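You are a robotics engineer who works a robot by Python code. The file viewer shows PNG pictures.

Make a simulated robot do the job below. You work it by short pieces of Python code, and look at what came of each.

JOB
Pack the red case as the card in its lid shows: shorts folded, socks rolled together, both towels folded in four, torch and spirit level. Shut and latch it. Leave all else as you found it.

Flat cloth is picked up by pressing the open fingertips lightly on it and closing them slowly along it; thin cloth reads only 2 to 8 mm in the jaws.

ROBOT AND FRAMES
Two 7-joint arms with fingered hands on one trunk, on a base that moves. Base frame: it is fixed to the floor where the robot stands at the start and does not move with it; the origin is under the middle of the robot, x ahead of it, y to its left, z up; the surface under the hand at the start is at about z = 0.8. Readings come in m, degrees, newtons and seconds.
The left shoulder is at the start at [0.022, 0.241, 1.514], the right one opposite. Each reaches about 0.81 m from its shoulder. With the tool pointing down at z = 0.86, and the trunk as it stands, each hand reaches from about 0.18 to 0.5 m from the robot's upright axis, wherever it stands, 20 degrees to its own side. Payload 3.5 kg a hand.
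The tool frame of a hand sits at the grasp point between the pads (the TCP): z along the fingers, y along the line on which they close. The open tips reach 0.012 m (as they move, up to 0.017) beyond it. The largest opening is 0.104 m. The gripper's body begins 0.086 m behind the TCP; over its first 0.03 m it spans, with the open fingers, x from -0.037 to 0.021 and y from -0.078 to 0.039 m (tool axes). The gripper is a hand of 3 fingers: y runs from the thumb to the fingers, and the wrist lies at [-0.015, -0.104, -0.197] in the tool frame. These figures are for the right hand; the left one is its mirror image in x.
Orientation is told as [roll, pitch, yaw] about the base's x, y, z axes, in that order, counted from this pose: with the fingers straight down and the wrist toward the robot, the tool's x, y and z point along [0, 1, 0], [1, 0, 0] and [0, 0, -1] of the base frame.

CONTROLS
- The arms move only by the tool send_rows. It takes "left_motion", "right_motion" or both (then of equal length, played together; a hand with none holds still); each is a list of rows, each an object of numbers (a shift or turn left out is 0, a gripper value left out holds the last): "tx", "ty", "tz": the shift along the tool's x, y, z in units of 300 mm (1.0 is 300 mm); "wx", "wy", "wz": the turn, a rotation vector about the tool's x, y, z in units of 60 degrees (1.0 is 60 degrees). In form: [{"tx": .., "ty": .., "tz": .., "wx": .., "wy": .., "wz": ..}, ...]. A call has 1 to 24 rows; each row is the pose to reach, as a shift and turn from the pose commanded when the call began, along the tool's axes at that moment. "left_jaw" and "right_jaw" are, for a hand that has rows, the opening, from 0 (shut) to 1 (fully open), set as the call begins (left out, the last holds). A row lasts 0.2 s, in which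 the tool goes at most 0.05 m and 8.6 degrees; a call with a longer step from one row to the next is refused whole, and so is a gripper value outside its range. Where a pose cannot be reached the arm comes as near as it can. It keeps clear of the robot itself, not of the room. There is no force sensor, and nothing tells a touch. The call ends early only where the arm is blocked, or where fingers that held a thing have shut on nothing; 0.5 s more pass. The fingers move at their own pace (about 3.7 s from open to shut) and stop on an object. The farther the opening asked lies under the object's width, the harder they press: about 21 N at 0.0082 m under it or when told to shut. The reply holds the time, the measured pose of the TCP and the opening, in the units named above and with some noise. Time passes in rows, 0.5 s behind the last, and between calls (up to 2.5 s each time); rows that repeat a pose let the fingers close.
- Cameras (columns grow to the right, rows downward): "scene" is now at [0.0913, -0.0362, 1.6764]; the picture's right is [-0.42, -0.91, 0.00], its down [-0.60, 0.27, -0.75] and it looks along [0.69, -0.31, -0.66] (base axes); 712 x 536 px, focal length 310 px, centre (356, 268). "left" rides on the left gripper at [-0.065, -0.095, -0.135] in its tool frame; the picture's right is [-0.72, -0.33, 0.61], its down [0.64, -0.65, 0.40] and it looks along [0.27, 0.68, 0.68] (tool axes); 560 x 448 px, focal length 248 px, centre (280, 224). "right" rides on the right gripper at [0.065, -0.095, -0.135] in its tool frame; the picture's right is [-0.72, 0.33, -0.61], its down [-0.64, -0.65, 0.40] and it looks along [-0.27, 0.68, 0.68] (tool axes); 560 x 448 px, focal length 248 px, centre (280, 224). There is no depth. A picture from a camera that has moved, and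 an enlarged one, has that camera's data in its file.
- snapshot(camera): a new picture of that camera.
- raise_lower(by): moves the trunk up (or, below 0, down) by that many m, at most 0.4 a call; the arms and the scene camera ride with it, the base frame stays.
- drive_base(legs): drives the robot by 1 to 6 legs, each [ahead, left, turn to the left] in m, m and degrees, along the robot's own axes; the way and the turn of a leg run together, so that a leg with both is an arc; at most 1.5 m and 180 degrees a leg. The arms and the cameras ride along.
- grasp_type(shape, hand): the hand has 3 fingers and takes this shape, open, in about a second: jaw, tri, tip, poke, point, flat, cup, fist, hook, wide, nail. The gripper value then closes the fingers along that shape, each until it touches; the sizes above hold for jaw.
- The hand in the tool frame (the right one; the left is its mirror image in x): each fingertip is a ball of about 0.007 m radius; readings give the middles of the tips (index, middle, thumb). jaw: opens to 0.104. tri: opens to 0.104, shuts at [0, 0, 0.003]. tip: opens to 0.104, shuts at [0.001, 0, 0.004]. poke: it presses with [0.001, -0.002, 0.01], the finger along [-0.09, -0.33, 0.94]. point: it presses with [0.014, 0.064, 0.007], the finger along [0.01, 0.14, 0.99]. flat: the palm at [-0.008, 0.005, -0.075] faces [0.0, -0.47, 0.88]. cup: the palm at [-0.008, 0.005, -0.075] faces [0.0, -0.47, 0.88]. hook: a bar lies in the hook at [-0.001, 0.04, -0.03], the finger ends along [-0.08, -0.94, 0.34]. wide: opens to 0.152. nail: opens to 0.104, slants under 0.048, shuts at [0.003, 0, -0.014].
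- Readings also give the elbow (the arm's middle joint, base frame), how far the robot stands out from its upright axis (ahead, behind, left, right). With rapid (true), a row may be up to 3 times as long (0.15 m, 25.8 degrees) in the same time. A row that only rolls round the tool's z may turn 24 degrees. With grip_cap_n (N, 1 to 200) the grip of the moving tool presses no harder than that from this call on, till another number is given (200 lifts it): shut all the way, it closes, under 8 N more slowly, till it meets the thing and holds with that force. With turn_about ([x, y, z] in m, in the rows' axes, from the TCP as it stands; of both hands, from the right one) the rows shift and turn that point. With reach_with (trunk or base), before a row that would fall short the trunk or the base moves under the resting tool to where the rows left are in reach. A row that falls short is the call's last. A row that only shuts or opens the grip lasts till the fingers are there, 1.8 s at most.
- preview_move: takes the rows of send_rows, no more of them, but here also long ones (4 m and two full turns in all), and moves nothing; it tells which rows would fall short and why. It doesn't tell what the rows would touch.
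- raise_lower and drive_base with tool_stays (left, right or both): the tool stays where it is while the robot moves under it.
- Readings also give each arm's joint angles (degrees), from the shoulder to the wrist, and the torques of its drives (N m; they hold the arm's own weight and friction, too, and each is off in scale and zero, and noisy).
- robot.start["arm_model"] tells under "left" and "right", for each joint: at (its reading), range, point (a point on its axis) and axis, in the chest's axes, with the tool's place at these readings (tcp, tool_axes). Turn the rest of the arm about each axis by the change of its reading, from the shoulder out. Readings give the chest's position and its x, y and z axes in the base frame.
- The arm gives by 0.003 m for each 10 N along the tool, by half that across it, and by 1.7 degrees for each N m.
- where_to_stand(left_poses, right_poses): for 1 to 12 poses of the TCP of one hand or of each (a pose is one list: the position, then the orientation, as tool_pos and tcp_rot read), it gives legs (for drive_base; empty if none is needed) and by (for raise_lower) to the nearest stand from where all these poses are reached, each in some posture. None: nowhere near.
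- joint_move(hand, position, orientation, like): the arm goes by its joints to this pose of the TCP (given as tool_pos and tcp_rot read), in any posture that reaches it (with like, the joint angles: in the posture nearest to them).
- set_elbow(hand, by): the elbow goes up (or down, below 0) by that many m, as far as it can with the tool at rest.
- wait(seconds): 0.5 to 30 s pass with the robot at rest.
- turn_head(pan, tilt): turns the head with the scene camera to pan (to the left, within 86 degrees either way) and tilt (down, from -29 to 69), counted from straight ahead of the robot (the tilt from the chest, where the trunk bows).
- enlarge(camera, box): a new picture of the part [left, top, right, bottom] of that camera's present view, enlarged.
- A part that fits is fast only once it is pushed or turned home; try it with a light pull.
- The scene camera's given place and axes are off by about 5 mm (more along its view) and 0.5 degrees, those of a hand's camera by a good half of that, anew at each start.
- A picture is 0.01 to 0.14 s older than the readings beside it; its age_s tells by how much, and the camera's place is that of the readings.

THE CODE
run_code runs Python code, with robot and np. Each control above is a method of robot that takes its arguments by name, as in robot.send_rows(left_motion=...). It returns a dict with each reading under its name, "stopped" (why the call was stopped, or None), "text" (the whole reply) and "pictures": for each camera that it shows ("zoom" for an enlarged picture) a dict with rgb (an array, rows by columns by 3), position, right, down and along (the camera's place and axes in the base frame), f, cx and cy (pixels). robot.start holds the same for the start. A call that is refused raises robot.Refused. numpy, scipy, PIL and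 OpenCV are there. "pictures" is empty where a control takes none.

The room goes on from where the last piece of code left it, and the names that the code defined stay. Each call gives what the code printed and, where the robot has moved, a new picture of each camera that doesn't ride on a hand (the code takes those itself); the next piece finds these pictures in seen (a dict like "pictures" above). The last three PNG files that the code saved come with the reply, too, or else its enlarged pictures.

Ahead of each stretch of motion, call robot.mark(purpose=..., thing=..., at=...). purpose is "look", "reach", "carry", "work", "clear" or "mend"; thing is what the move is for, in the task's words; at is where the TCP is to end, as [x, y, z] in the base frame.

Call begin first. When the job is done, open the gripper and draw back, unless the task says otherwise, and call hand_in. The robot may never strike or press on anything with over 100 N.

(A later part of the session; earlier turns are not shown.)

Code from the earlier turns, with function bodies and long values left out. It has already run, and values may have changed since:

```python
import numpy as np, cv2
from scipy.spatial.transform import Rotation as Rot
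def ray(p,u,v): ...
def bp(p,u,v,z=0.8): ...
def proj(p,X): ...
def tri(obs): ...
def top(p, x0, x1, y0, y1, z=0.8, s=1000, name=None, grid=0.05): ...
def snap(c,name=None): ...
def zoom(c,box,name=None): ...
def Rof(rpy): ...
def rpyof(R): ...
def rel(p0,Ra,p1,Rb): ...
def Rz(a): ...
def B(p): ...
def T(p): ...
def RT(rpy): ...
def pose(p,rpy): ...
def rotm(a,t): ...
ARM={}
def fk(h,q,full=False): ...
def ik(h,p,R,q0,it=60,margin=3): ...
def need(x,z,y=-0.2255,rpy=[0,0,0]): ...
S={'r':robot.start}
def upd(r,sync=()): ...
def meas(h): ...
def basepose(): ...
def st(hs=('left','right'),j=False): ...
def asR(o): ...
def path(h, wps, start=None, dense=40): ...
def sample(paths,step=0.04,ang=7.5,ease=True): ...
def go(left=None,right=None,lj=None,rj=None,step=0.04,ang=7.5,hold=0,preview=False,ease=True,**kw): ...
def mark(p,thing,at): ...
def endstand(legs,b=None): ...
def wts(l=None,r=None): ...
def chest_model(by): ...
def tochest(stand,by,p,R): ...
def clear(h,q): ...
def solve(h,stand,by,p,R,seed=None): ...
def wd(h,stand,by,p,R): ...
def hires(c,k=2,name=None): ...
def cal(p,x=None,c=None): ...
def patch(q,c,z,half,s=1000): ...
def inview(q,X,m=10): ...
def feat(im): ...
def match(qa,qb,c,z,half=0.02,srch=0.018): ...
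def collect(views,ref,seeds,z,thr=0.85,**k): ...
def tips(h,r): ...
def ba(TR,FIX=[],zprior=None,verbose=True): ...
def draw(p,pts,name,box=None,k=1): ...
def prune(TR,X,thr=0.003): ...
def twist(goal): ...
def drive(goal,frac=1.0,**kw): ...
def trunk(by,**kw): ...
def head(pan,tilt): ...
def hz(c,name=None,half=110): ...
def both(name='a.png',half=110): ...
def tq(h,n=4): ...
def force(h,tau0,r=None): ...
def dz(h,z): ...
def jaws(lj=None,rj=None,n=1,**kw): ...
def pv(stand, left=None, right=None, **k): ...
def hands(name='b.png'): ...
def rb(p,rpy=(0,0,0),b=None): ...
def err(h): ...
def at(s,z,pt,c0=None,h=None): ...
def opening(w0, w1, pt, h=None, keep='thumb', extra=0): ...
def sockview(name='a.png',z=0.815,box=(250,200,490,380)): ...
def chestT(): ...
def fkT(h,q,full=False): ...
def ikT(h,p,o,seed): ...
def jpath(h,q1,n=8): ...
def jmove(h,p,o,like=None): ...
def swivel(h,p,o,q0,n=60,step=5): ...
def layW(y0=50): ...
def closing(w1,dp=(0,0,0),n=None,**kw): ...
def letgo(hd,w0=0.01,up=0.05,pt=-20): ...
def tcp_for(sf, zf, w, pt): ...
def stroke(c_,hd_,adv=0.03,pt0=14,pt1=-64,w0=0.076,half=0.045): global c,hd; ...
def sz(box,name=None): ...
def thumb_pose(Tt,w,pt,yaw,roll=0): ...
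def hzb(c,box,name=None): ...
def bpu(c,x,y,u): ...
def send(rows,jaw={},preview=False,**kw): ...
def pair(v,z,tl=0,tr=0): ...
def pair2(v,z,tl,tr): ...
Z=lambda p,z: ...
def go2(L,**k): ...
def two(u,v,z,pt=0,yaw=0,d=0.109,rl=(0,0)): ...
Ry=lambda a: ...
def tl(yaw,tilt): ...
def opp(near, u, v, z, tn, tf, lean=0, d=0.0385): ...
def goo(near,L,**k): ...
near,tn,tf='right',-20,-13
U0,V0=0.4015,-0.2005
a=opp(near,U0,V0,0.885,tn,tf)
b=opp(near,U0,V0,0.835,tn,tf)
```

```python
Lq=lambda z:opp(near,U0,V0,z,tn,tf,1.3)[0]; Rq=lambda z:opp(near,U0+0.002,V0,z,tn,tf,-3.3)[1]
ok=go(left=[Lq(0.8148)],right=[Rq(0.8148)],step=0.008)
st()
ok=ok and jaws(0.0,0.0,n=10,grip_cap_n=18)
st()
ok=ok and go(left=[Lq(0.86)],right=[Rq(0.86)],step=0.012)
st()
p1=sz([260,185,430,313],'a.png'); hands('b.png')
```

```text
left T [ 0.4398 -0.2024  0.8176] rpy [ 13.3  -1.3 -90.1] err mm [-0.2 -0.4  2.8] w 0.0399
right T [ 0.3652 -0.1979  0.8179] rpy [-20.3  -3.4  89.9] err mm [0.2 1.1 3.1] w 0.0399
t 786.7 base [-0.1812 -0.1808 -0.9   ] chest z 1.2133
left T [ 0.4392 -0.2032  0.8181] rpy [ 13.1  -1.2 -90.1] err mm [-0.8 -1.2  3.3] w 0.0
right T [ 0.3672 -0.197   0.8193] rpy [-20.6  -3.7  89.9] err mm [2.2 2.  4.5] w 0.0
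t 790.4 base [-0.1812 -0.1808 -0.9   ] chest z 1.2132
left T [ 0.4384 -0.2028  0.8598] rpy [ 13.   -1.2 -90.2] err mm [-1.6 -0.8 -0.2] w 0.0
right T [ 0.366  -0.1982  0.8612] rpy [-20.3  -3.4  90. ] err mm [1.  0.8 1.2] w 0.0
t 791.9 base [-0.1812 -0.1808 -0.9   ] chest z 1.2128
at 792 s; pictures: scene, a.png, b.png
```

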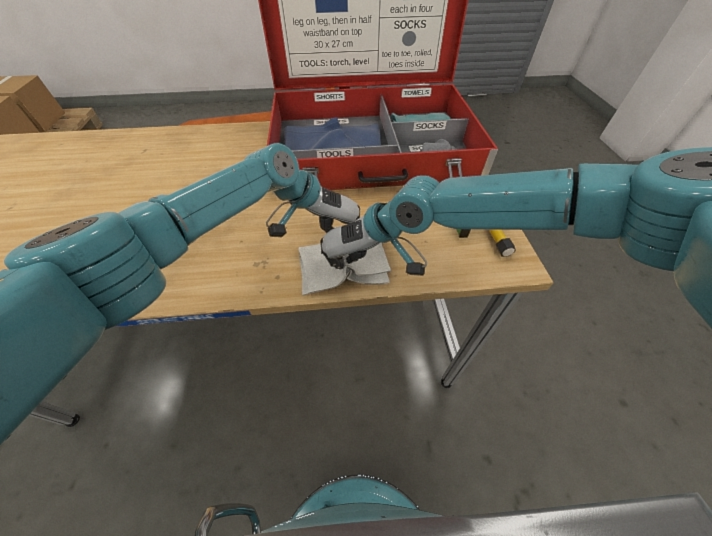

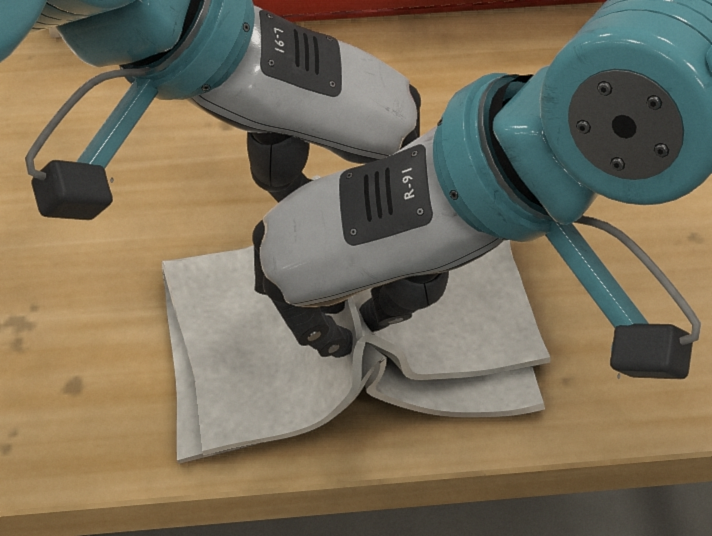

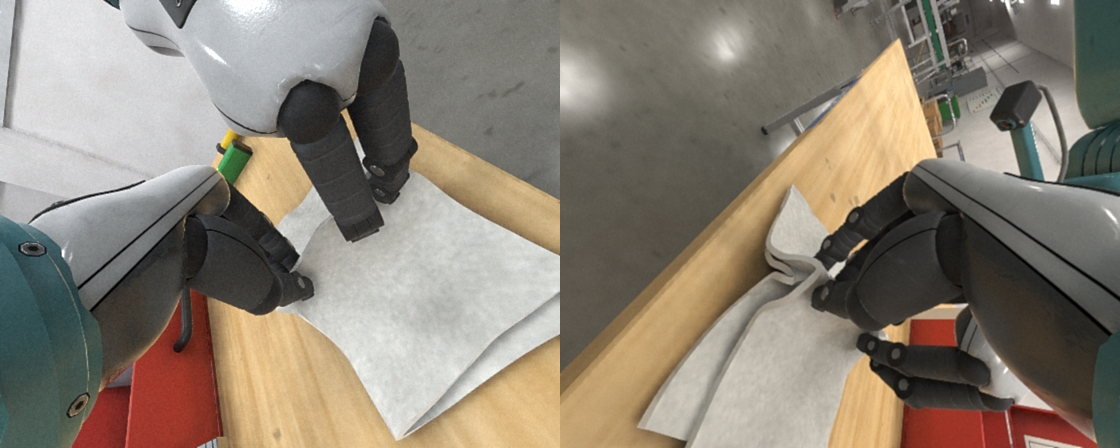

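```python
ok=goo(near,[(0.398,-0.225,0.93,tn,tf),(0.395,-0.28,0.945,tn,tf)],step=0.022,hold=1)
st()
p1=sz([300,170,470,298],'a.png'); hands('b.png')
```

```text
left T [ 0.4312 -0.2826  0.9451] rpy [ 12.8  -0.2 -90.4] err mm [-2.3 -1.1  0.1] w 0.0
right T [ 0.3575 -0.2775  0.945 ] rpy [-20.3  -0.1  89.9] err mm [1. 1. 0.] w 0.0
t 794.1 base [-0.1812 -0.1808 -0.9   ] chest z 1.2132
at 794 s; pictures: scene, a.png, b.png
```

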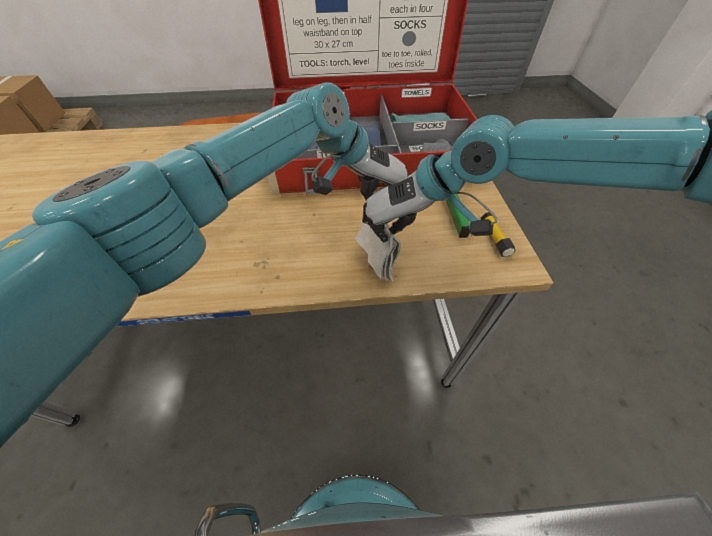

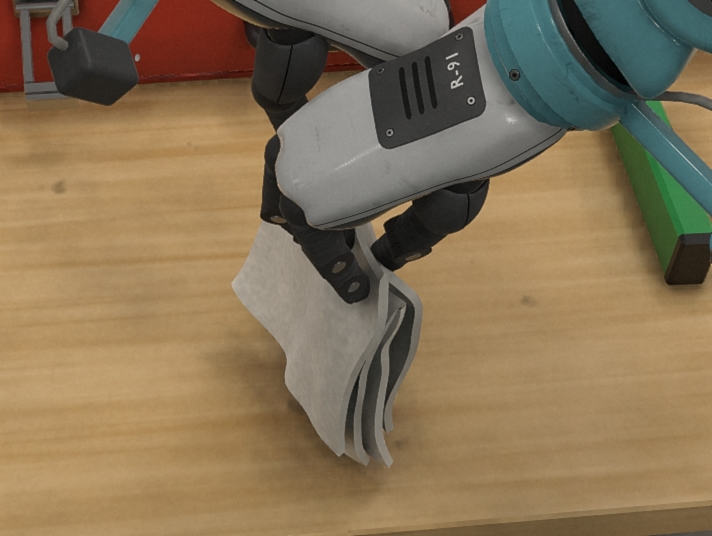

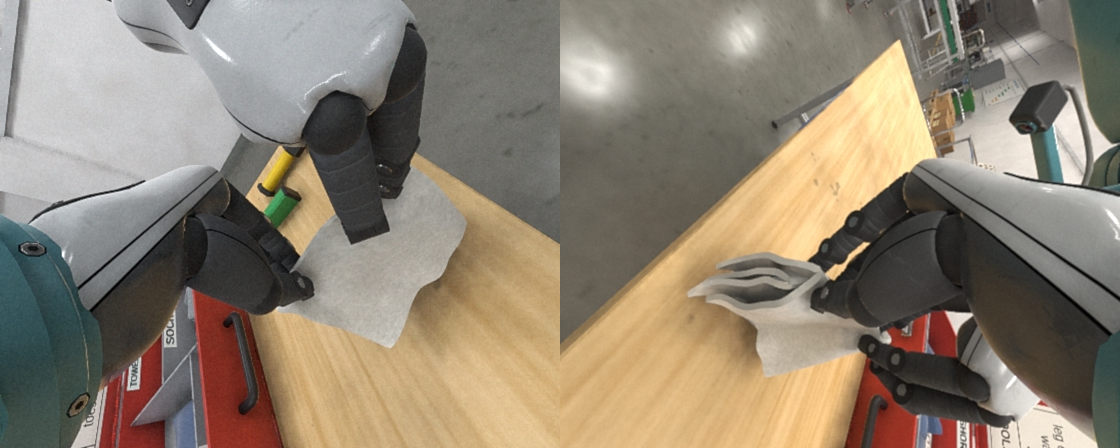

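```python
for ln in(32,25,18):
    L=[(0.392,-0.28,0.935,tn,tf,ln*0.8),(0.39,-0.262,0.902,tn,tf,ln),(0.388,-0.20,0.872,tn,tf,ln),(0.388,-0.145,0.836,tn,tf,ln*0.8)]
    t=goo(near,L,preview=True); print(ln,t[:400])
    if 'every row' in t: break
if 'every row' in t:
    mark('work','white towel',(0.35,-0.145,0.836))
    ok=goo(near,L,step=0.02)
    st(j=True)
    p1=sz([260,185,430,313],'a.png'); hands('b.png')
```

```text
32 every row is in reach
left T [ 0.4256 -0.1476  0.8365] rpy [ 13.  -26.1 -90.2] err mm [-0.9 -1.1  0.5] w 0.0
   q [61.3, 13.6, -56.3, 38.6, 118.5, -56.2, -102.4] tq [14.87, 1.4, 3.9, 2.32, 0.6, 0.68, -0.13] elbow [0.1388 0.103  1.049 ]
right T [ 0.3503 -0.1434  0.8358] rpy [-20.2  25.9  89.8] err mm [ 0.8  0.1 -0.2] w 0.0
   q [89.0, -3.2, -111.7, 64.9, 78.3, -50.5, -24.9] tq [15.85, -2.79, 6.31, 0.58, 0.4, -0.08, 0.11] elbow [ 0.1759 -0.3836  1.159 ]
t 798.8 base [-0.1812 -0.1808 -0.9   ] chest z 1.2131
at 799 s; pictures: scene, a.png, b.png
```

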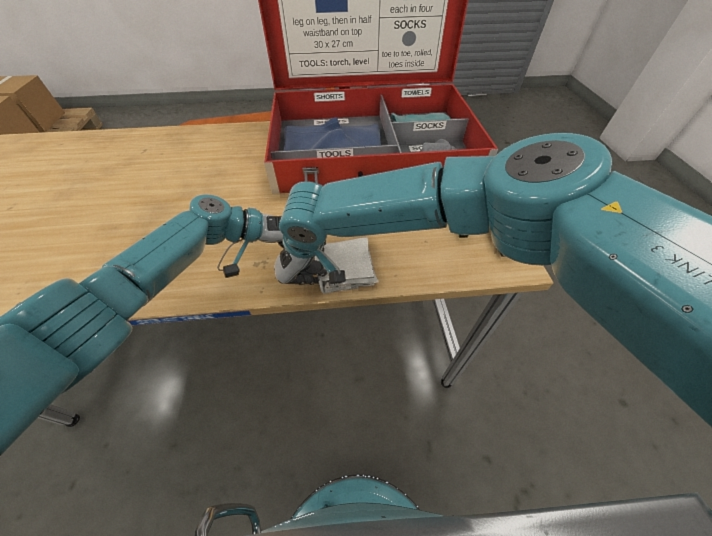

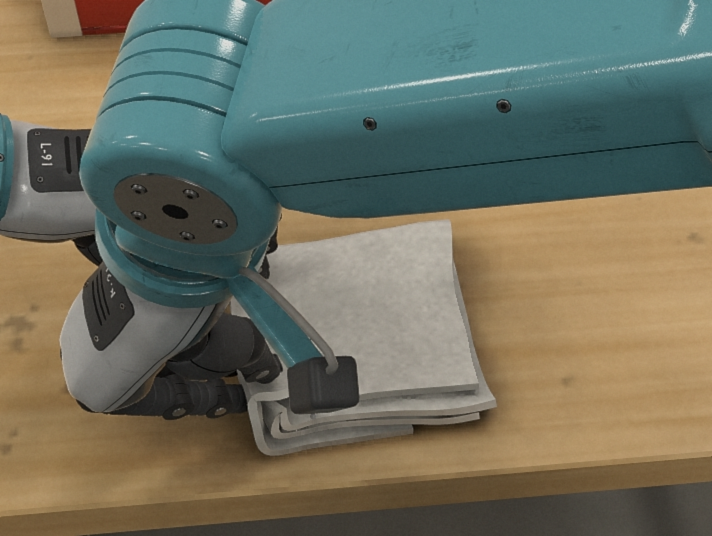

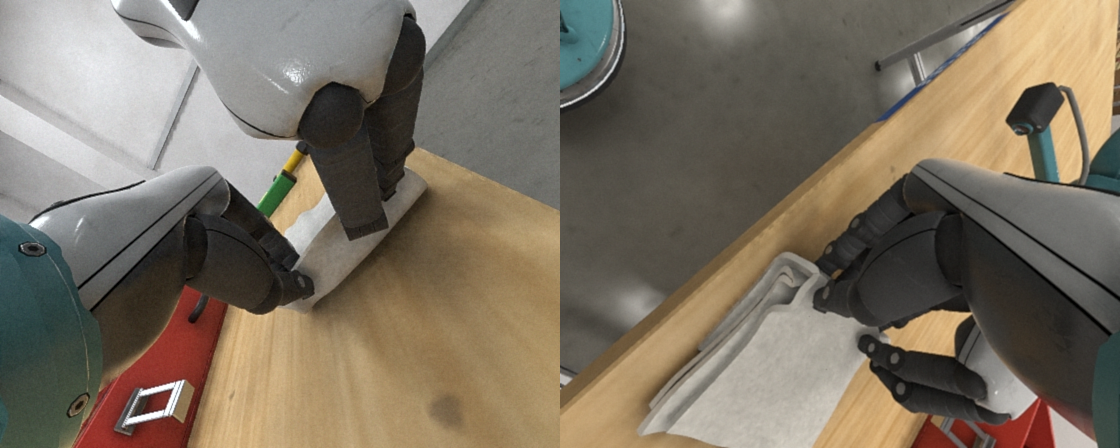

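```python
mark('clear','white towel',(0.36,-0.2,0.92))
ok=goo(near,[(0.388,-0.133,0.835,tn,tf,25.6)],lj=0.04,rj=0.04,step=0.0018,ease=False)
a=opp(near,0.388,-0.105,0.862,tn,tf,20)
ok=ok and go(left=[a[0],((0.42,-0.04,0.91),tl(-80,-10)),((0.33,0.10,0.95),[0,-10,-20])],right=[a[1],((0.35,-0.12,0.91),tl(90,-15)),((0.36,-0.30,0.93),tl(70,-8))],rj=0.06,step=0.03)
st()
p1=sz([300,215,410,298],'a.png'); c1=cal(p1)
top(c1,0.30,0.50,-0.30,-0.08,z=0.812,s=2800,name='b.png',grid=0.02); hands('c.png')
```

```text
left T [0.3301 0.1005 0.9502] rpy [  0.1 -10.4 -19.9] err mm [0.1 0.5 0.2] w 0.042
right T [ 0.3597 -0.2993  0.9302] rpy [-7.5 -2.7 70.1] err mm [-0.3  0.7  0.2] w 0.0571
t 803.8 base [-0.1812 -0.1808 -0.9   ] chest z 1.2135
at 804 s; pictures: scene, a.png, b.png, c.png
```

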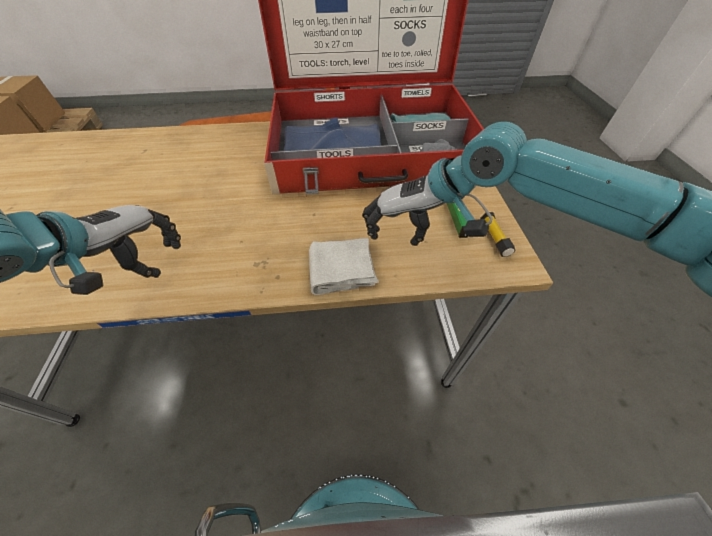

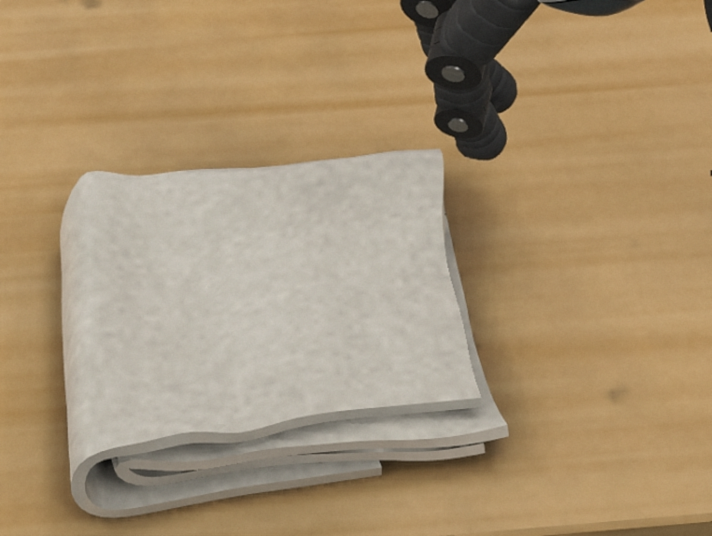

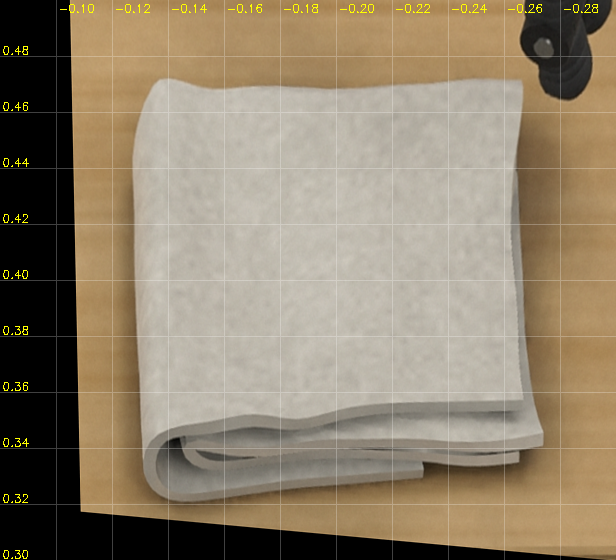

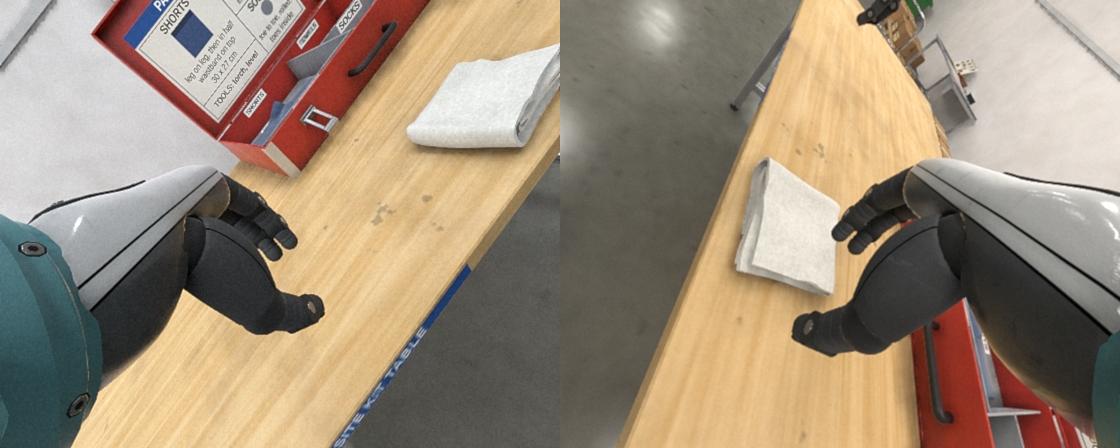

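```python
pr=hzb('right',[160,220,290,324],'a.png'); cr=cal(pr)
pl=hzb('left',[400,35,560,163],'b.png')
```

```text
at 804 s; pictures: a.png, b.png
```

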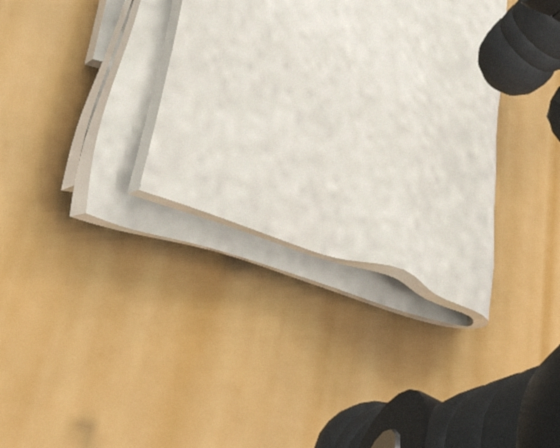

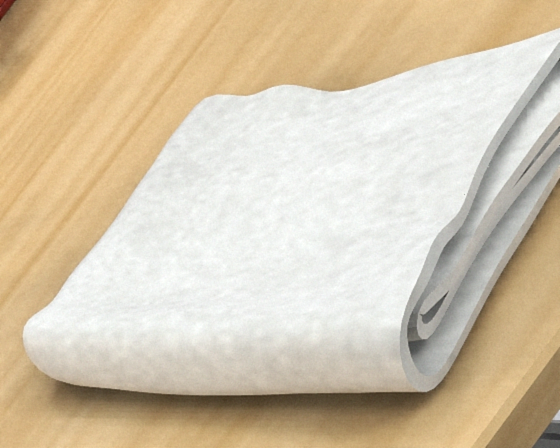

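```python
P0=np.array([0.398,-0.168,0]); P1=np.array([0.345,-0.26,0])
W=[(Z(P0,0.86),[0,0,62]),(Z(P0,0.835),[0,0,62]),(Z(P0,0.8212),[0,0,62])]
W2=[((0.385,-0.215,0.8212),[0,0,5]),((0.37,-0.24,0.8212),[0,0,-24]),(Z(P1,0.8212),[0,0,-28])]
t=go(right=[((0.38,-0.22,0.89),[0,0,65])]+W+W2,preview=True); print(t)
if 'every row' in t:
    mark('work','white towel',Z(P1,0.821))
    ok=go(right=[((0.38,-0.22,0.89),[0,0,65])]+W[:2],rj=0.03,step=0.025)
    ok=ok and go(right=W[2:],step=0.008); st(('right',))
    if ok:
        ok=go(right=W2,step=0.015,ang=6); st(('right',))
    p1=sz([320,225,440,315],'a.png'); hands('b.png')
```

```text
every row is in reach
right T [ 0.3984 -0.1662  0.8243] rpy [-0.1 -0.1 62.2] err mm [0.4 1.8 3.1] w 0.03
t 806.9 base [-0.1812 -0.1808 -0.9   ] chest z 1.2124
right T [ 0.3462 -0.2581  0.8239] rpy [  0.1  -0.2 -28. ] err mm [1.2 1.9 2.7] w 0.0252
t 810.9 base [-0.1812 -0.1808 -0.9   ] chest z 1.2126
at 811 s; pictures: scene, a.png, b.png
```

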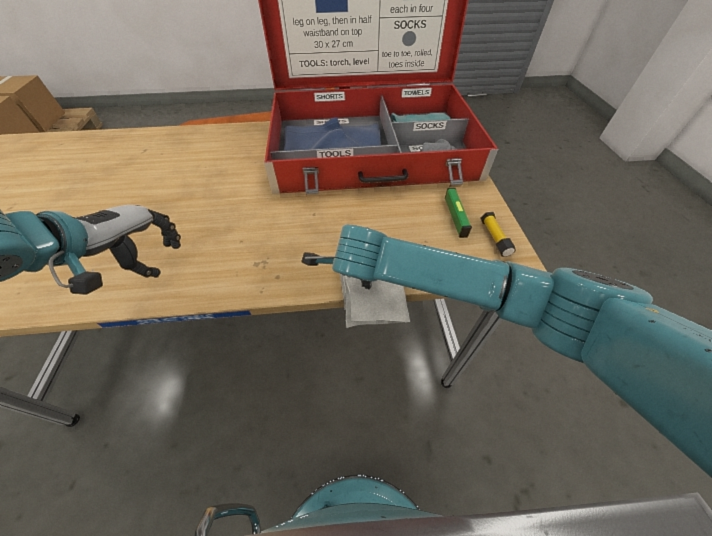

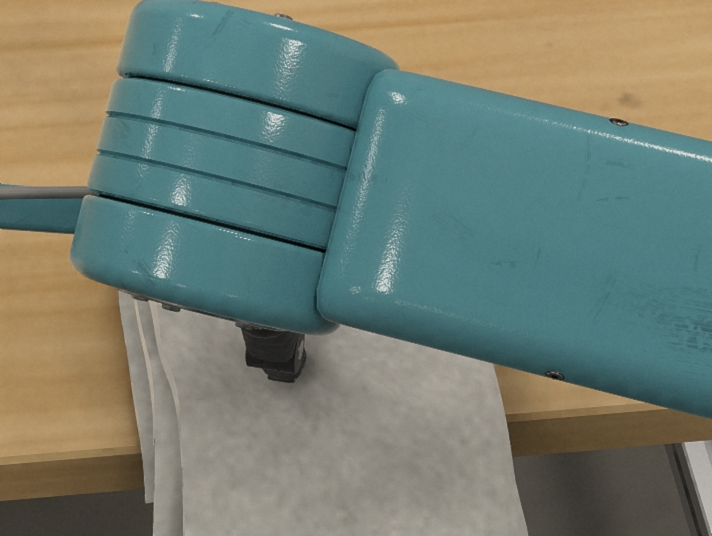

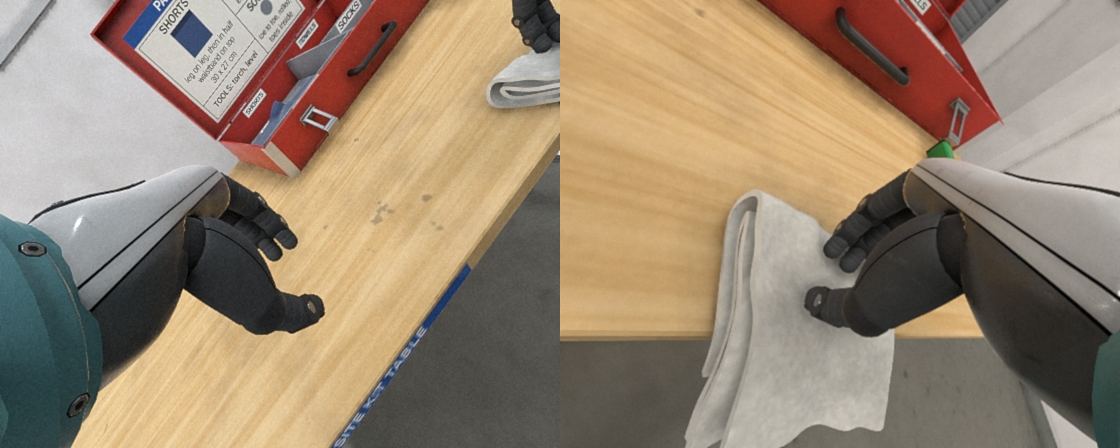

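```python
p1=sz([325,255,425,335],'a.png'); pr=hzb('right',[80,170,400,448],'b.png')
```

```text
at 811 s; pictures: a.png, b.png
```

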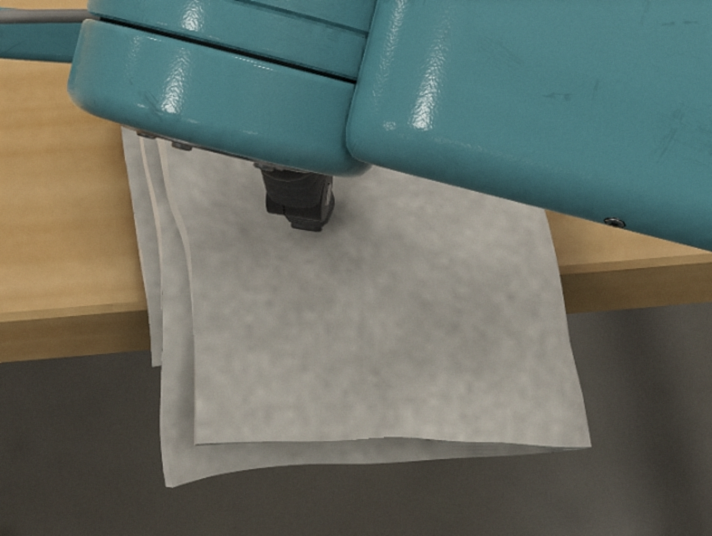

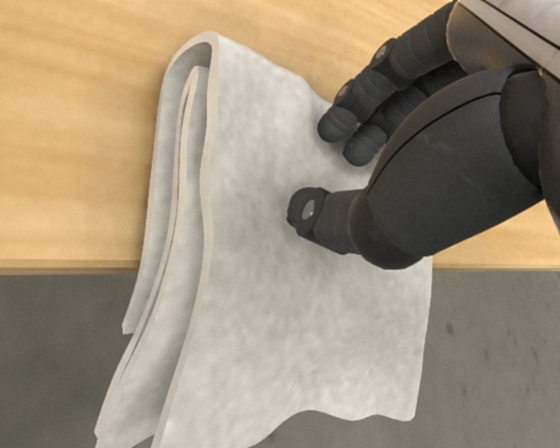

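```python
c1,cr=cal(p1),cal(pr)
print('bottom L',tri([(c1,152,366),(cr,123,333)]))
print('top R',tri([(c1,590,446),(cr,413,418)]))
print('2nd L',tri([(c1,166,486),(cr,95,447)]))
print('edge',bp(cr,10,262,0.802),bp(cr,135,262,0.802),bp(cr,440,258,0.802),bp(c1,0,313,0.802),bp(c1,700,250,0.802))
print('F',bp(cr,190,40,0.815),bp(cr,165,75,0.805))
for x,y in[(196,443),(380,438),(380,463)]: print([bp(c1,x,y,z).round(3) for z in(0.79,0.80,0.81,0.82)])
```

```text
bottom L (array([ 0.2924, -0.1976,  0.7936]), [array([-0.1,  0.1]), array([ 0.2, -0.1])])
top R (array([ 0.2526, -0.3247,  0.7916]), [array([-3.6,  5.2]), array([ 3. , -3.5])])
2nd L (array([ 0.2617, -0.1995,  0.7742]), [array([ 1. , -0.4]), array([-1.3,  0.6])])
edge [ 0.3114 -0.1637  0.802 ] [ 0.3119 -0.1953  0.802 ] [ 0.3163 -0.3447  0.802 ] [ 0.3104 -0.1523  0.802 ] [ 0.3135 -0.3714  0.802 ]
F [ 0.3914 -0.1974  0.815 ] [ 0.3788 -0.1929  0.805 ]
[array([ 0.267, -0.209,  0.79 ]), array([ 0.261, -0.209,  0.8  ]), array([ 0.256, -0.208,  0.81 ]), array([ 0.251, -0.208,  0.82 ])]
[array([ 0.263, -0.264,  0.79 ]), array([ 0.258, -0.263,  0.8  ]), array([ 0.253, -0.262,  0.81 ]), array([ 0.247, -0.26 ,  0.82 ])]
[array([ 0.255, -0.263,  0.79 ]), array([ 0.25 , -0.262,  0.8  ]), array([ 0.245, -0.261,  0.81 ]), array([ 0.24 , -0.259,  0.82 ])]
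at 811 s; pictures: none, as the robot has not moved
```

```python
mark('reach','white towel',(0.31,-0.262,0.815))
ok=go(right=[(Z(P1,0.834),[0,0,-28])],step=0.006,hold=2)
pr=hzb('right',[80,170,400,448],'b.png'); p1=sz([325,255,425,335],'a.png')
for pt in(-60,-68):
    A=thumb_pose((0.215,-0.262,0.752),0.09,pt,0); Bq=thumb_pose((0.301,-0.262,0.752),0.09,pt,0); Cq=thumb_pose((0.302,-0.262,0.808),0.0,pt,0)
    print(pt,A[0],Bq[0],Cq[0],go(right=[((0.335,-0.262,0.875),[0,-10,-20]),((0.25,-0.262,0.885),[0,-40,-5]),A,Bq,Cq],preview=True)[:400])
```

```text
-60 [ 0.2392 -0.262   0.7998] [ 0.3252 -0.262   0.7998] [ 0.3037 -0.262   0.8169] every row is in reach
-68 [ 0.2323 -0.262   0.8027] [ 0.3183 -0.262   0.8027] [ 0.3024 -0.262   0.817 ] every row is in reach
at 813 s; pictures: scene, b.png, a.png
```

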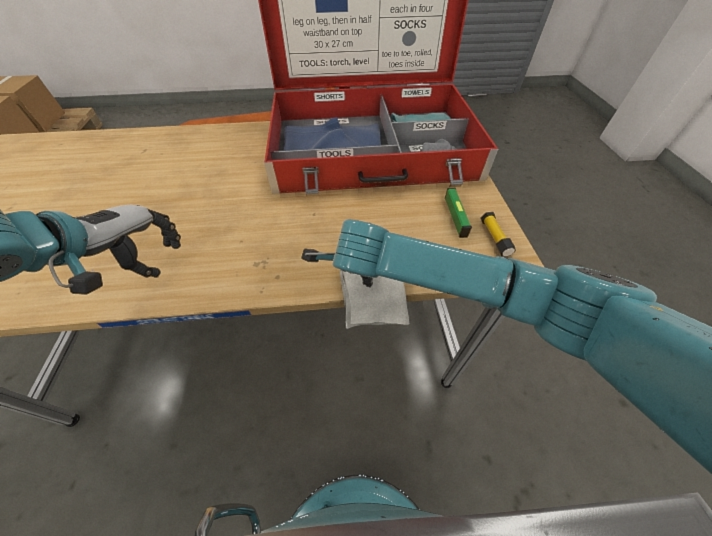

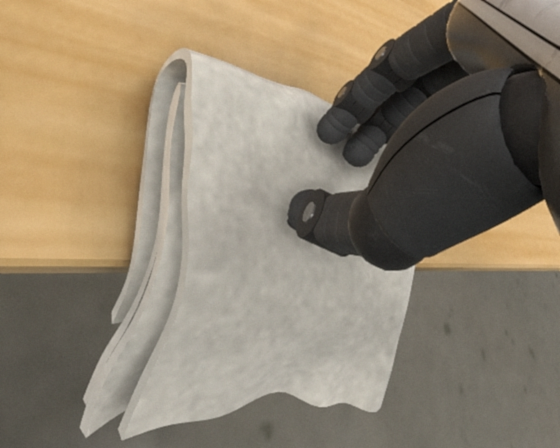

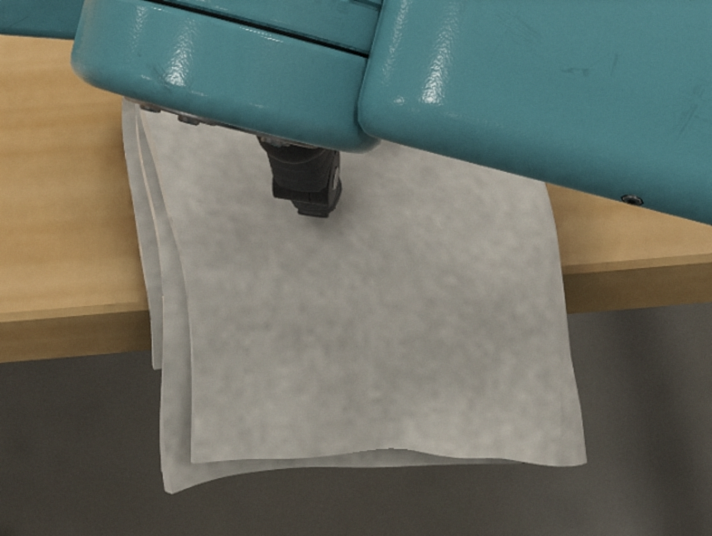

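```python
ok=go(right=[(Z(P1,0.852),[0,0,-28])],step=0.005,hold=2)
pr=hzb('right',[80,170,400,448],'b.png'); p1=sz([325,255,425,335],'a.png')
```

```text
at 815 s; pictures: scene, b.png, a.png
```

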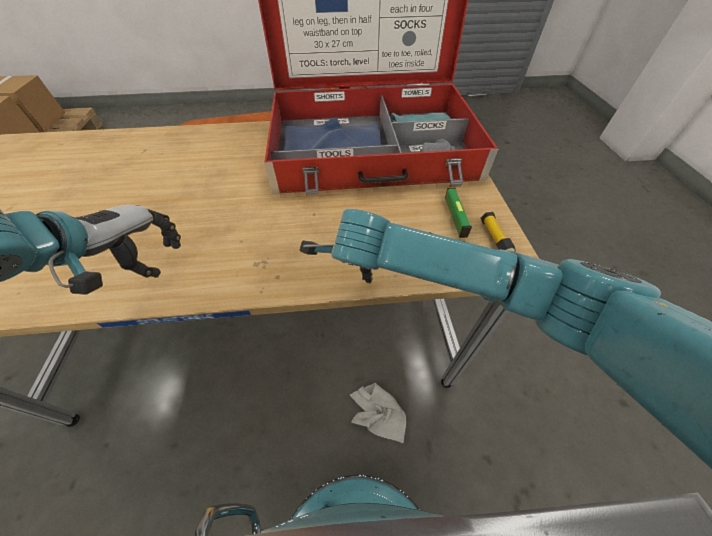

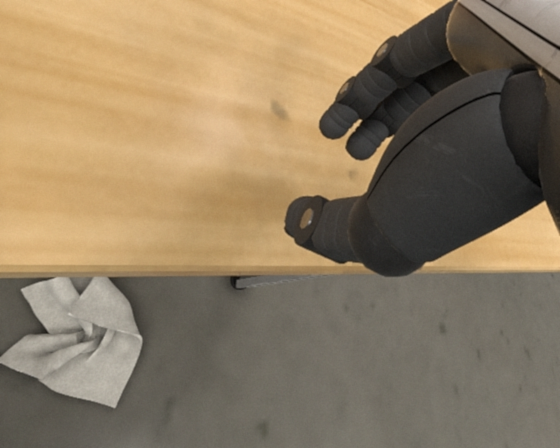

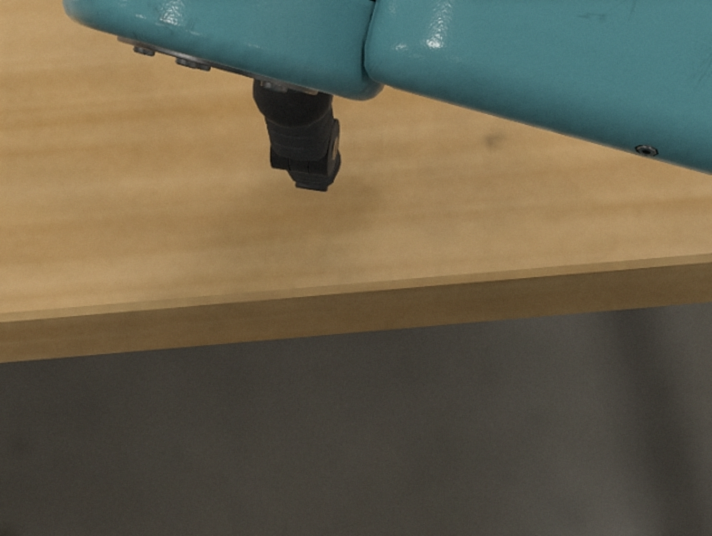

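```python
p1=sz([325,370,435,453],'a.png'); c1=cal(p1)
pr=hzb('right',[0,260,190,412],'c.png'); cr=cal(pr)
ctr=bp(c1,355,270,0.02); print(ctr)
top(c1,ctr[0]-0.2,ctr[0]+0.2,ctr[1]-0.18,ctr[1]+0.18,z=0.008,s=1700,name='b.png',grid=0.04)
for rp in([0,0,0],[0,-20,0],[0,20,0]):
    for z in(0.012,0.03,0.06):
        print(rp,z,wts(r=[((ctr[0],ctr[1],z),rp)]))
```

```text
[ 0.2685 -0.3126  0.02  ]
[0, 0, 0] 0.012 None
[0, 0, 0] 0.03 None
[0, 0, 0] 0.06 None
[0, -20, 0] 0.012 None
[0, -20, 0] 0.03 None
[0, -20, 0] 0.06 None
[0, 20, 0] 0.012 None
[0, 20, 0] 0.03 None
[0, 20, 0] 0.06 None
at 815 s; pictures: scene, a.png, c.png, b.png
```

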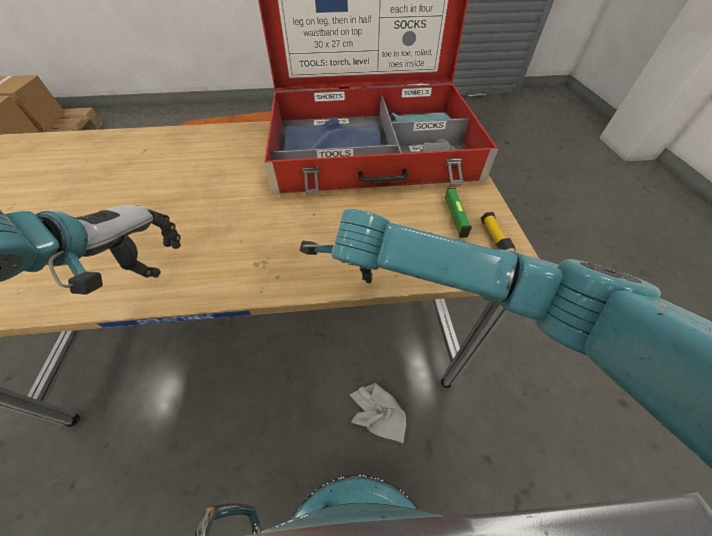

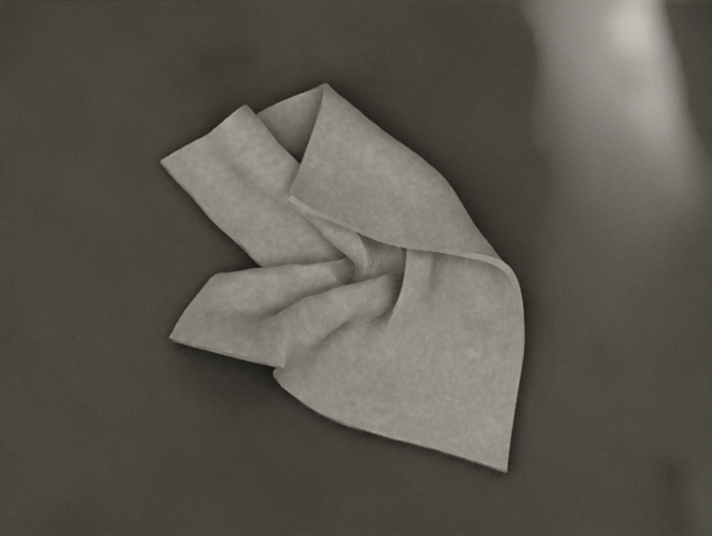

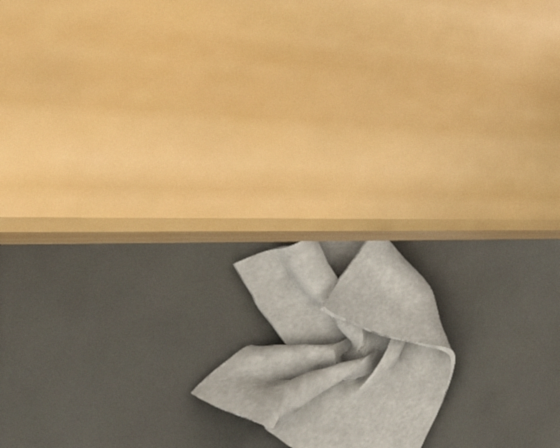

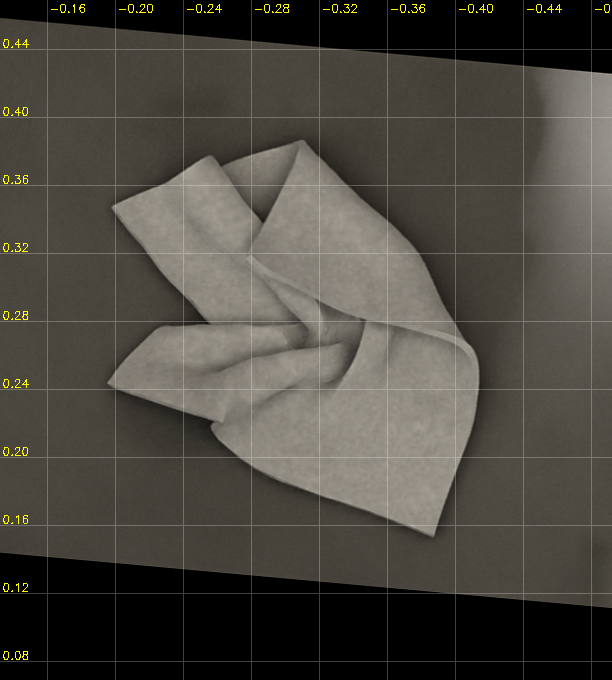

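```python
for rp in([0,0,0],[0,28,0],[0,28,90],[0,15,45]):
    o=[]
    for z in(0.6,0.5,0.4,0.3,0.25,0.2,0.15,0.1,0.05):
        a=wts(r=[((0.22,-0.35,z),rp)]); o.append((z,None if a is None else (np.round(a[0],2).tolist(),a[1])))
        if a is None: break
    print(rp,o)
print(robot.start['text'][:3000])
```

```text
[0, 0, 0] [(0.6, ([-0.18, -0.18, -0.9], -0.1)), (0.5, ([-0.18, -0.18, -0.9], -0.1)), (0.4, ([-0.18, -0.18, -0.9], -0.2)), (0.3, ([-0.18, -0.18, -0.9], -0.3)), (0.25, ([-0.11, -0.18, -0.9], -0.3)), (0.2, ([-0.11, -0.11, -0.9], -0.3)), (0.15, None)]
[0, 28, 0] [(0.6, ([-0.18, -0.18, -0.9], -0.1)), (0.5, ([-0.18, -0.18, -0.9], -0.2)), (0.4, ([-0.18, -0.18, -0.9], -0.2)), (0.3, ([-0.18, -0.18, -0.9], -0.3)), (0.25, ([-0.11, -0.18, -0.9], -0.3)), (0.2, ([-0.03, -0.11, -0.9], -0.3)), (0.15, ([-0.03, -0.11, -0.9], -0.3)), (0.1, None)]
[0, 28, 90] [(0.6, ([-0.18, -0.18, -0.9], -0.1)), (0.5, ([-0.18, -0.18, -0.9], -0.2)), (0.4, ([-0.18, -0.18, -0.9], -0.3)), (0.3, ([-0.18, -0.18, -0.9], -0.3)), (0.25, ([-0.11, -0.18, -0.9], -0.3)), (0.2, ([-0.03, -0.11, -0.9], -0.3)), (0.15, ([-0.03, -0.11, -0.9], -0.3)), (0.1, None)]
[0, 15, 45] [(0.6, ([-0.18, -0.18, -0.9], -0.1)), (0.5, ([-0.18, -0.18, -0.9], -0.2)), (0.4, ([-0.18, -0.18, -0.9], -0.2)), (0.3, ([-0.18, -0.18, -0.9], -0.3)), (0.25, ([-0.11, -0.18, -0.9], -0.3)), (0.2, ([-0.03, -0.18, -0.9], -0.3)), (0.15, ([-0.03, -0.18, -0.9], -0.3)), (0.1, None)]
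t: 0.0
left_tool_pos: [0.2807, -0.0397, 1.0539]
left_tcp_rot: [0.0, 0.0, 0.0]
left_width: 0.1035
left_shape: jaw
left_fingertips: [[-0.0068, 0.058, 0.0026], [0.0104, 0.0589, 0.004], [-0.0006, -0.0583, 0.0017]]
left_joint angles: [6.7, 3.1, -66.0, 103.7, -26.5, -87.8, 64.1]
left_joint torques: [4.02, -4.69, 0.68, 5.18, -0.46, 0.32, 0.01]
left_elbow: [0.067, 0.23, 1.214]
right_tool_pos: [0.3964, -0.4059, 0.9838]
right_tcp_rot: [0.0, 0.0, 0.0]
right_width: 0.1035
right_shape: jaw
right_fingertips: [[0.0051, 0.058, 0.0033], [-0.0103, 0.0593, 0.0043], [-0.0001, -0.059, 0.0022]]
right_joint angles: [-5.6, 26.1, 5.3, 85.5, 32.4, -45.8, -9.4]
right_joint torques: [6.27, 8.22, 3.6, 5.98, 0.17, 0.4, 0.02]
right_elbow: [0.023, -0.376, 1.243]
trunk travel left (down, up): [-0.608, 0.146]
robot x, y, heading: [0.0005, -0.0007, 0.2]
stands out: [0.47, 0.24, 0.3, 0.46]
chest position: [0.0017, 0.0, 1.514]
chest axes: [[1.0, 0.0, -0.0048], [0.0, 1.0, 0.0], [0.0048, 0.0, 1.0]]
head pan, tilt: [-24.6, 41.1]
at 815 s; pictures: scene
```

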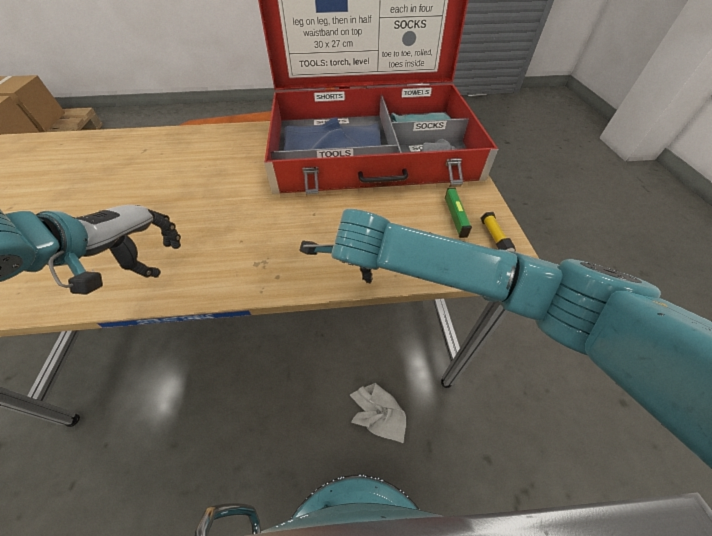

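```python
print({k:v for k,v in S['r'].items() if 'trunk' in k or 'stands' in k})
for n_,a,b in[('corner top',(290,197),(322,306)),('ridge',(505,263),(447,348)),('cL1',(162,161),(234,265)),('cL2',(170,337),(192,393)),('pt',(220,273),(247,346)),('pt2',(284,366),(272,426)),('pt3',(405,248),(385,338)),('pt4',(347,259),(348,341))]:
    print(n_,tri([(c1,*a),(cr,*b)]))
A=ARM['right']; print({k:np.round(v,4) if isinstance(v,np.ndarray) else v for k,v in A.items()})
from scipy.optimize import minimize
pa=sz([425,170,545,260],'a.png'); pb=sz([180,400,540,536],'b.png')
```

```text
{'trunk travel left (down, up)': [-0.307, 0.447], 'stands out': [0.58, 0.24, 0.59, 0.36]}
corner top (array([ 0.3079, -0.2772,  0.0473]), [array([ 2. , -0.8]), array([-1.7,  0.4])])
ridge (array([ 0.2644, -0.4055,  0.0184]), [array([-0.2,  0.1]), array([ 0.2, -0.1])])
cL1 (array([ 0.3467, -0.2004,  0.0108]), [array([ 2. , -0.5]), array([-1.7,  0.3])])
cL2 (array([ 0.2444, -0.1977,  0.0058]), [array([ 3. , -0.8]), array([-2.7,  0.6])])
pt (array([ 0.2783, -0.2303,  0.0035]), [array([ 0.7, -0.2]), array([-0.6,  0.1])])
pt2 (array([ 0.2153, -0.2626,  0.0409]), [array([ 1.5, -0.5]), array([-1.3,  0.4])])
pt3 (array([ 0.2777, -0.3443,  0.0219]), [array([-1. ,  0.5]), array([ 0.8, -0.3])])
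pt4 (array([ 0.2766, -0.3104,  0.0165]), [array([ 2.4, -1.1]), array([-2. ,  0.6])])
{'at': array([ -5.58,  26.13,   5.33,  85.52,  32.37, -45.83,  -9.36]), 'ax': array([[ 0.    , -1.    ,  0.    ],
       [-0.9953,  0.    ,  0.0972],
       [-0.0873, -0.4405, -0.8935],
       [-0.0497, -0.8939,  0.4455],
       [ 0.9851, -0.1175, -0.1257],
       [-0.1302, -0.9866, -0.0984],
       [ 0.6058, -0.0006, -0.7956]]), 'pt': array([[ 0.02  , -0.1735,  0.    ],
       [ 0.02  , -0.2405,  0.    ],
       [ 0.0121, -0.2804, -0.0808],
       [ 0.0223, -0.3758, -0.2711],
       [ 0.1053, -0.3987, -0.3078],
       [ 0.2918, -0.4209, -0.3316],
       [ 0.3251, -0.4209, -0.3753]]), 'tcp': array([ 0.3972, -0.4059, -0.5283]), 'R': array([[ 0.0008,  1.    ,  0.005 ],
       [ 1.    , -0.0008, -0.0001],
       [-0.0001,  0.005 , -1.    ]]), 'rng': array([[ -66.,  170.],
       [ -23.,  147.],
       [-147.,  147.],
       [   2.,  144.],
       [-164.,  164.],
       [-115.,  115.],
       [-172.,  172.]])}
at 815 s; pictures: a.png, b.png
```

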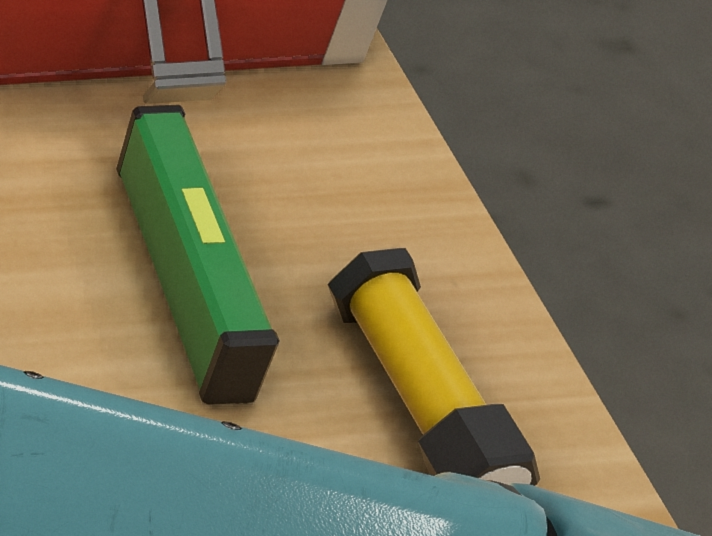

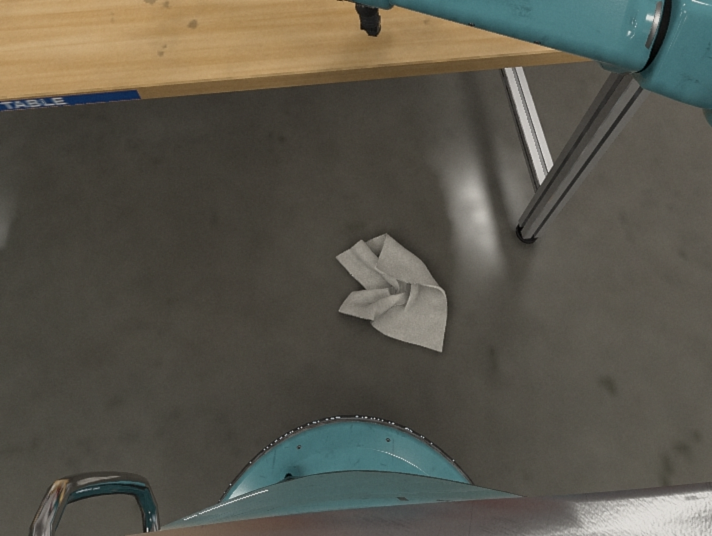

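```python
ca,cb=cal(pa),cal(pb)
for z in(0.1,0.2,0.25,0.3): print(z,[bp(cb,x,y,z).round(3) for x,y in[(355,415),(222,497),(472,484)]])
print('leg foot',bp(cb,527,236,0.0))
print('level',bp(ca,203,403,0.802),bp(ca,254,401,0.802),bp(ca,118,176,0.802),[bp(ca,222,335,z).round(3) for z in(0.835,0.845,0.855)],[bp(ca,136,108,z).round(3) for z in(0.835,0.845,0.855)],bp(ca,278,333,0.845),bp(ca,184,106,0.845))
print('torch',bp(ca,385,250,0.835),bp(ca,503,470,0.822),bp(ca,345,322,0.802))
rng=ARM['right']['rng']
def lowest(off,pitch=26,H=0.906):
    Rc=Ry(pitch); best=None
    for s in range(8):
        q0=np.array([pitch,0,np.random.uniform(-100,100),10,np.random.uniform(-100,100),-20,np.random.uniform(-100,100)])
        f=lambda q:(lambda p,R:(Rc@(p+R@off))[2])(*fk('right',q))
        r=minimize(f,q0,bounds=[(a+2,b-2) for a,b in rng],method='L-BFGS-B')
        if best is None or r.fun<best.fun: best=r
    p,R=fk('right',best.x); return round(H+best.fun,4),np.round(best.x),np.round(Rc@(p+R@off),3)
for n_,o in[('tcp',(0,0,0)),('pinch tips',(0,0,0.011)),('open index',(0.006,0.063,0.009)),('flat',(0.02,0.11,-0.015)),('stick .13',(0,0,0.13)),('stick tilt',(0.045,0,0.122))]:
    print(n_,lowest(np.array(o)))
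```

```text
0.1 [array([ 0.061, -0.21 ,  0.1  ]), array([-0.028,  0.01 ,  0.1  ]), array([-0.047, -0.388,  0.1  ])]
0.2 [array([ 0.054, -0.209,  0.2  ]), array([-0.028, -0.006,  0.2  ]), array([-0.046, -0.373,  0.2  ])]
0.25 [array([ 0.05 , -0.208,  0.25 ]), array([-0.028, -0.014,  0.25 ]), array([-0.046, -0.365,  0.25 ])]
0.3 [array([ 0.046, -0.208,  0.3  ]), array([-0.029, -0.022,  0.3  ]), array([-0.045, -0.357,  0.3  ])]
leg foot [ 0.3557 -0.6117  0.    ]
level [ 0.4611 -0.4865  0.802 ] [ 0.4603 -0.5074  0.802 ] [ 0.6031 -0.4898  0.802 ] [array([ 0.466, -0.487,  0.835]), array([ 0.457, -0.481,  0.845]), array([ 0.447, -0.476,  0.855])] [array([ 0.609, -0.492,  0.835]), array([ 0.596, -0.486,  0.845]), array([ 0.584, -0.48 ,  0.855])] [ 0.4558 -0.5031  0.845 ] [ 0.5959 -0.5072  0.845 ]
torch [ 0.5087 -0.5684  0.835 ] [ 0.3983 -0.5787  0.822 ] [ 0.5015 -0.5599  0.802 ]
tcp (np.float64(0.0907), array([ 21.,  -1.,  14.,  11., -45.,   5.,   1.]), array([ 0.018, -0.241, -0.815]))
pinch tips (np.float64(0.0809), array([ 25.,  -5.,  81.,  11., -40.,   6.,   0.]), array([ 0.018, -0.24 , -0.825]))
open index (np.float64(0.0479), array([ 27.,  -5.,  95.,  11.,  19., -10.,  91.]), array([ 0.018, -0.24 , -0.858]))
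flat (np.float64(0.0308), array([ 25.,  -5.,  77.,  12., -93., -13.,   5.]), array([ 0.018, -0.24 , -0.875]))
stick .13 (np.float64(-0.0294), array([  21.,   -1.,   12.,   11., -162.,  -14.,  167.]), array([ 0.018, -0.241, -0.935]))
stick tilt (np.float64(-0.0268), array([ 23.,  -5.,  62.,  11., -79., -22., 135.]), array([ 0.018, -0.241, -0.933]))
at 815 s; pictures: none, as the robot has not moved
```

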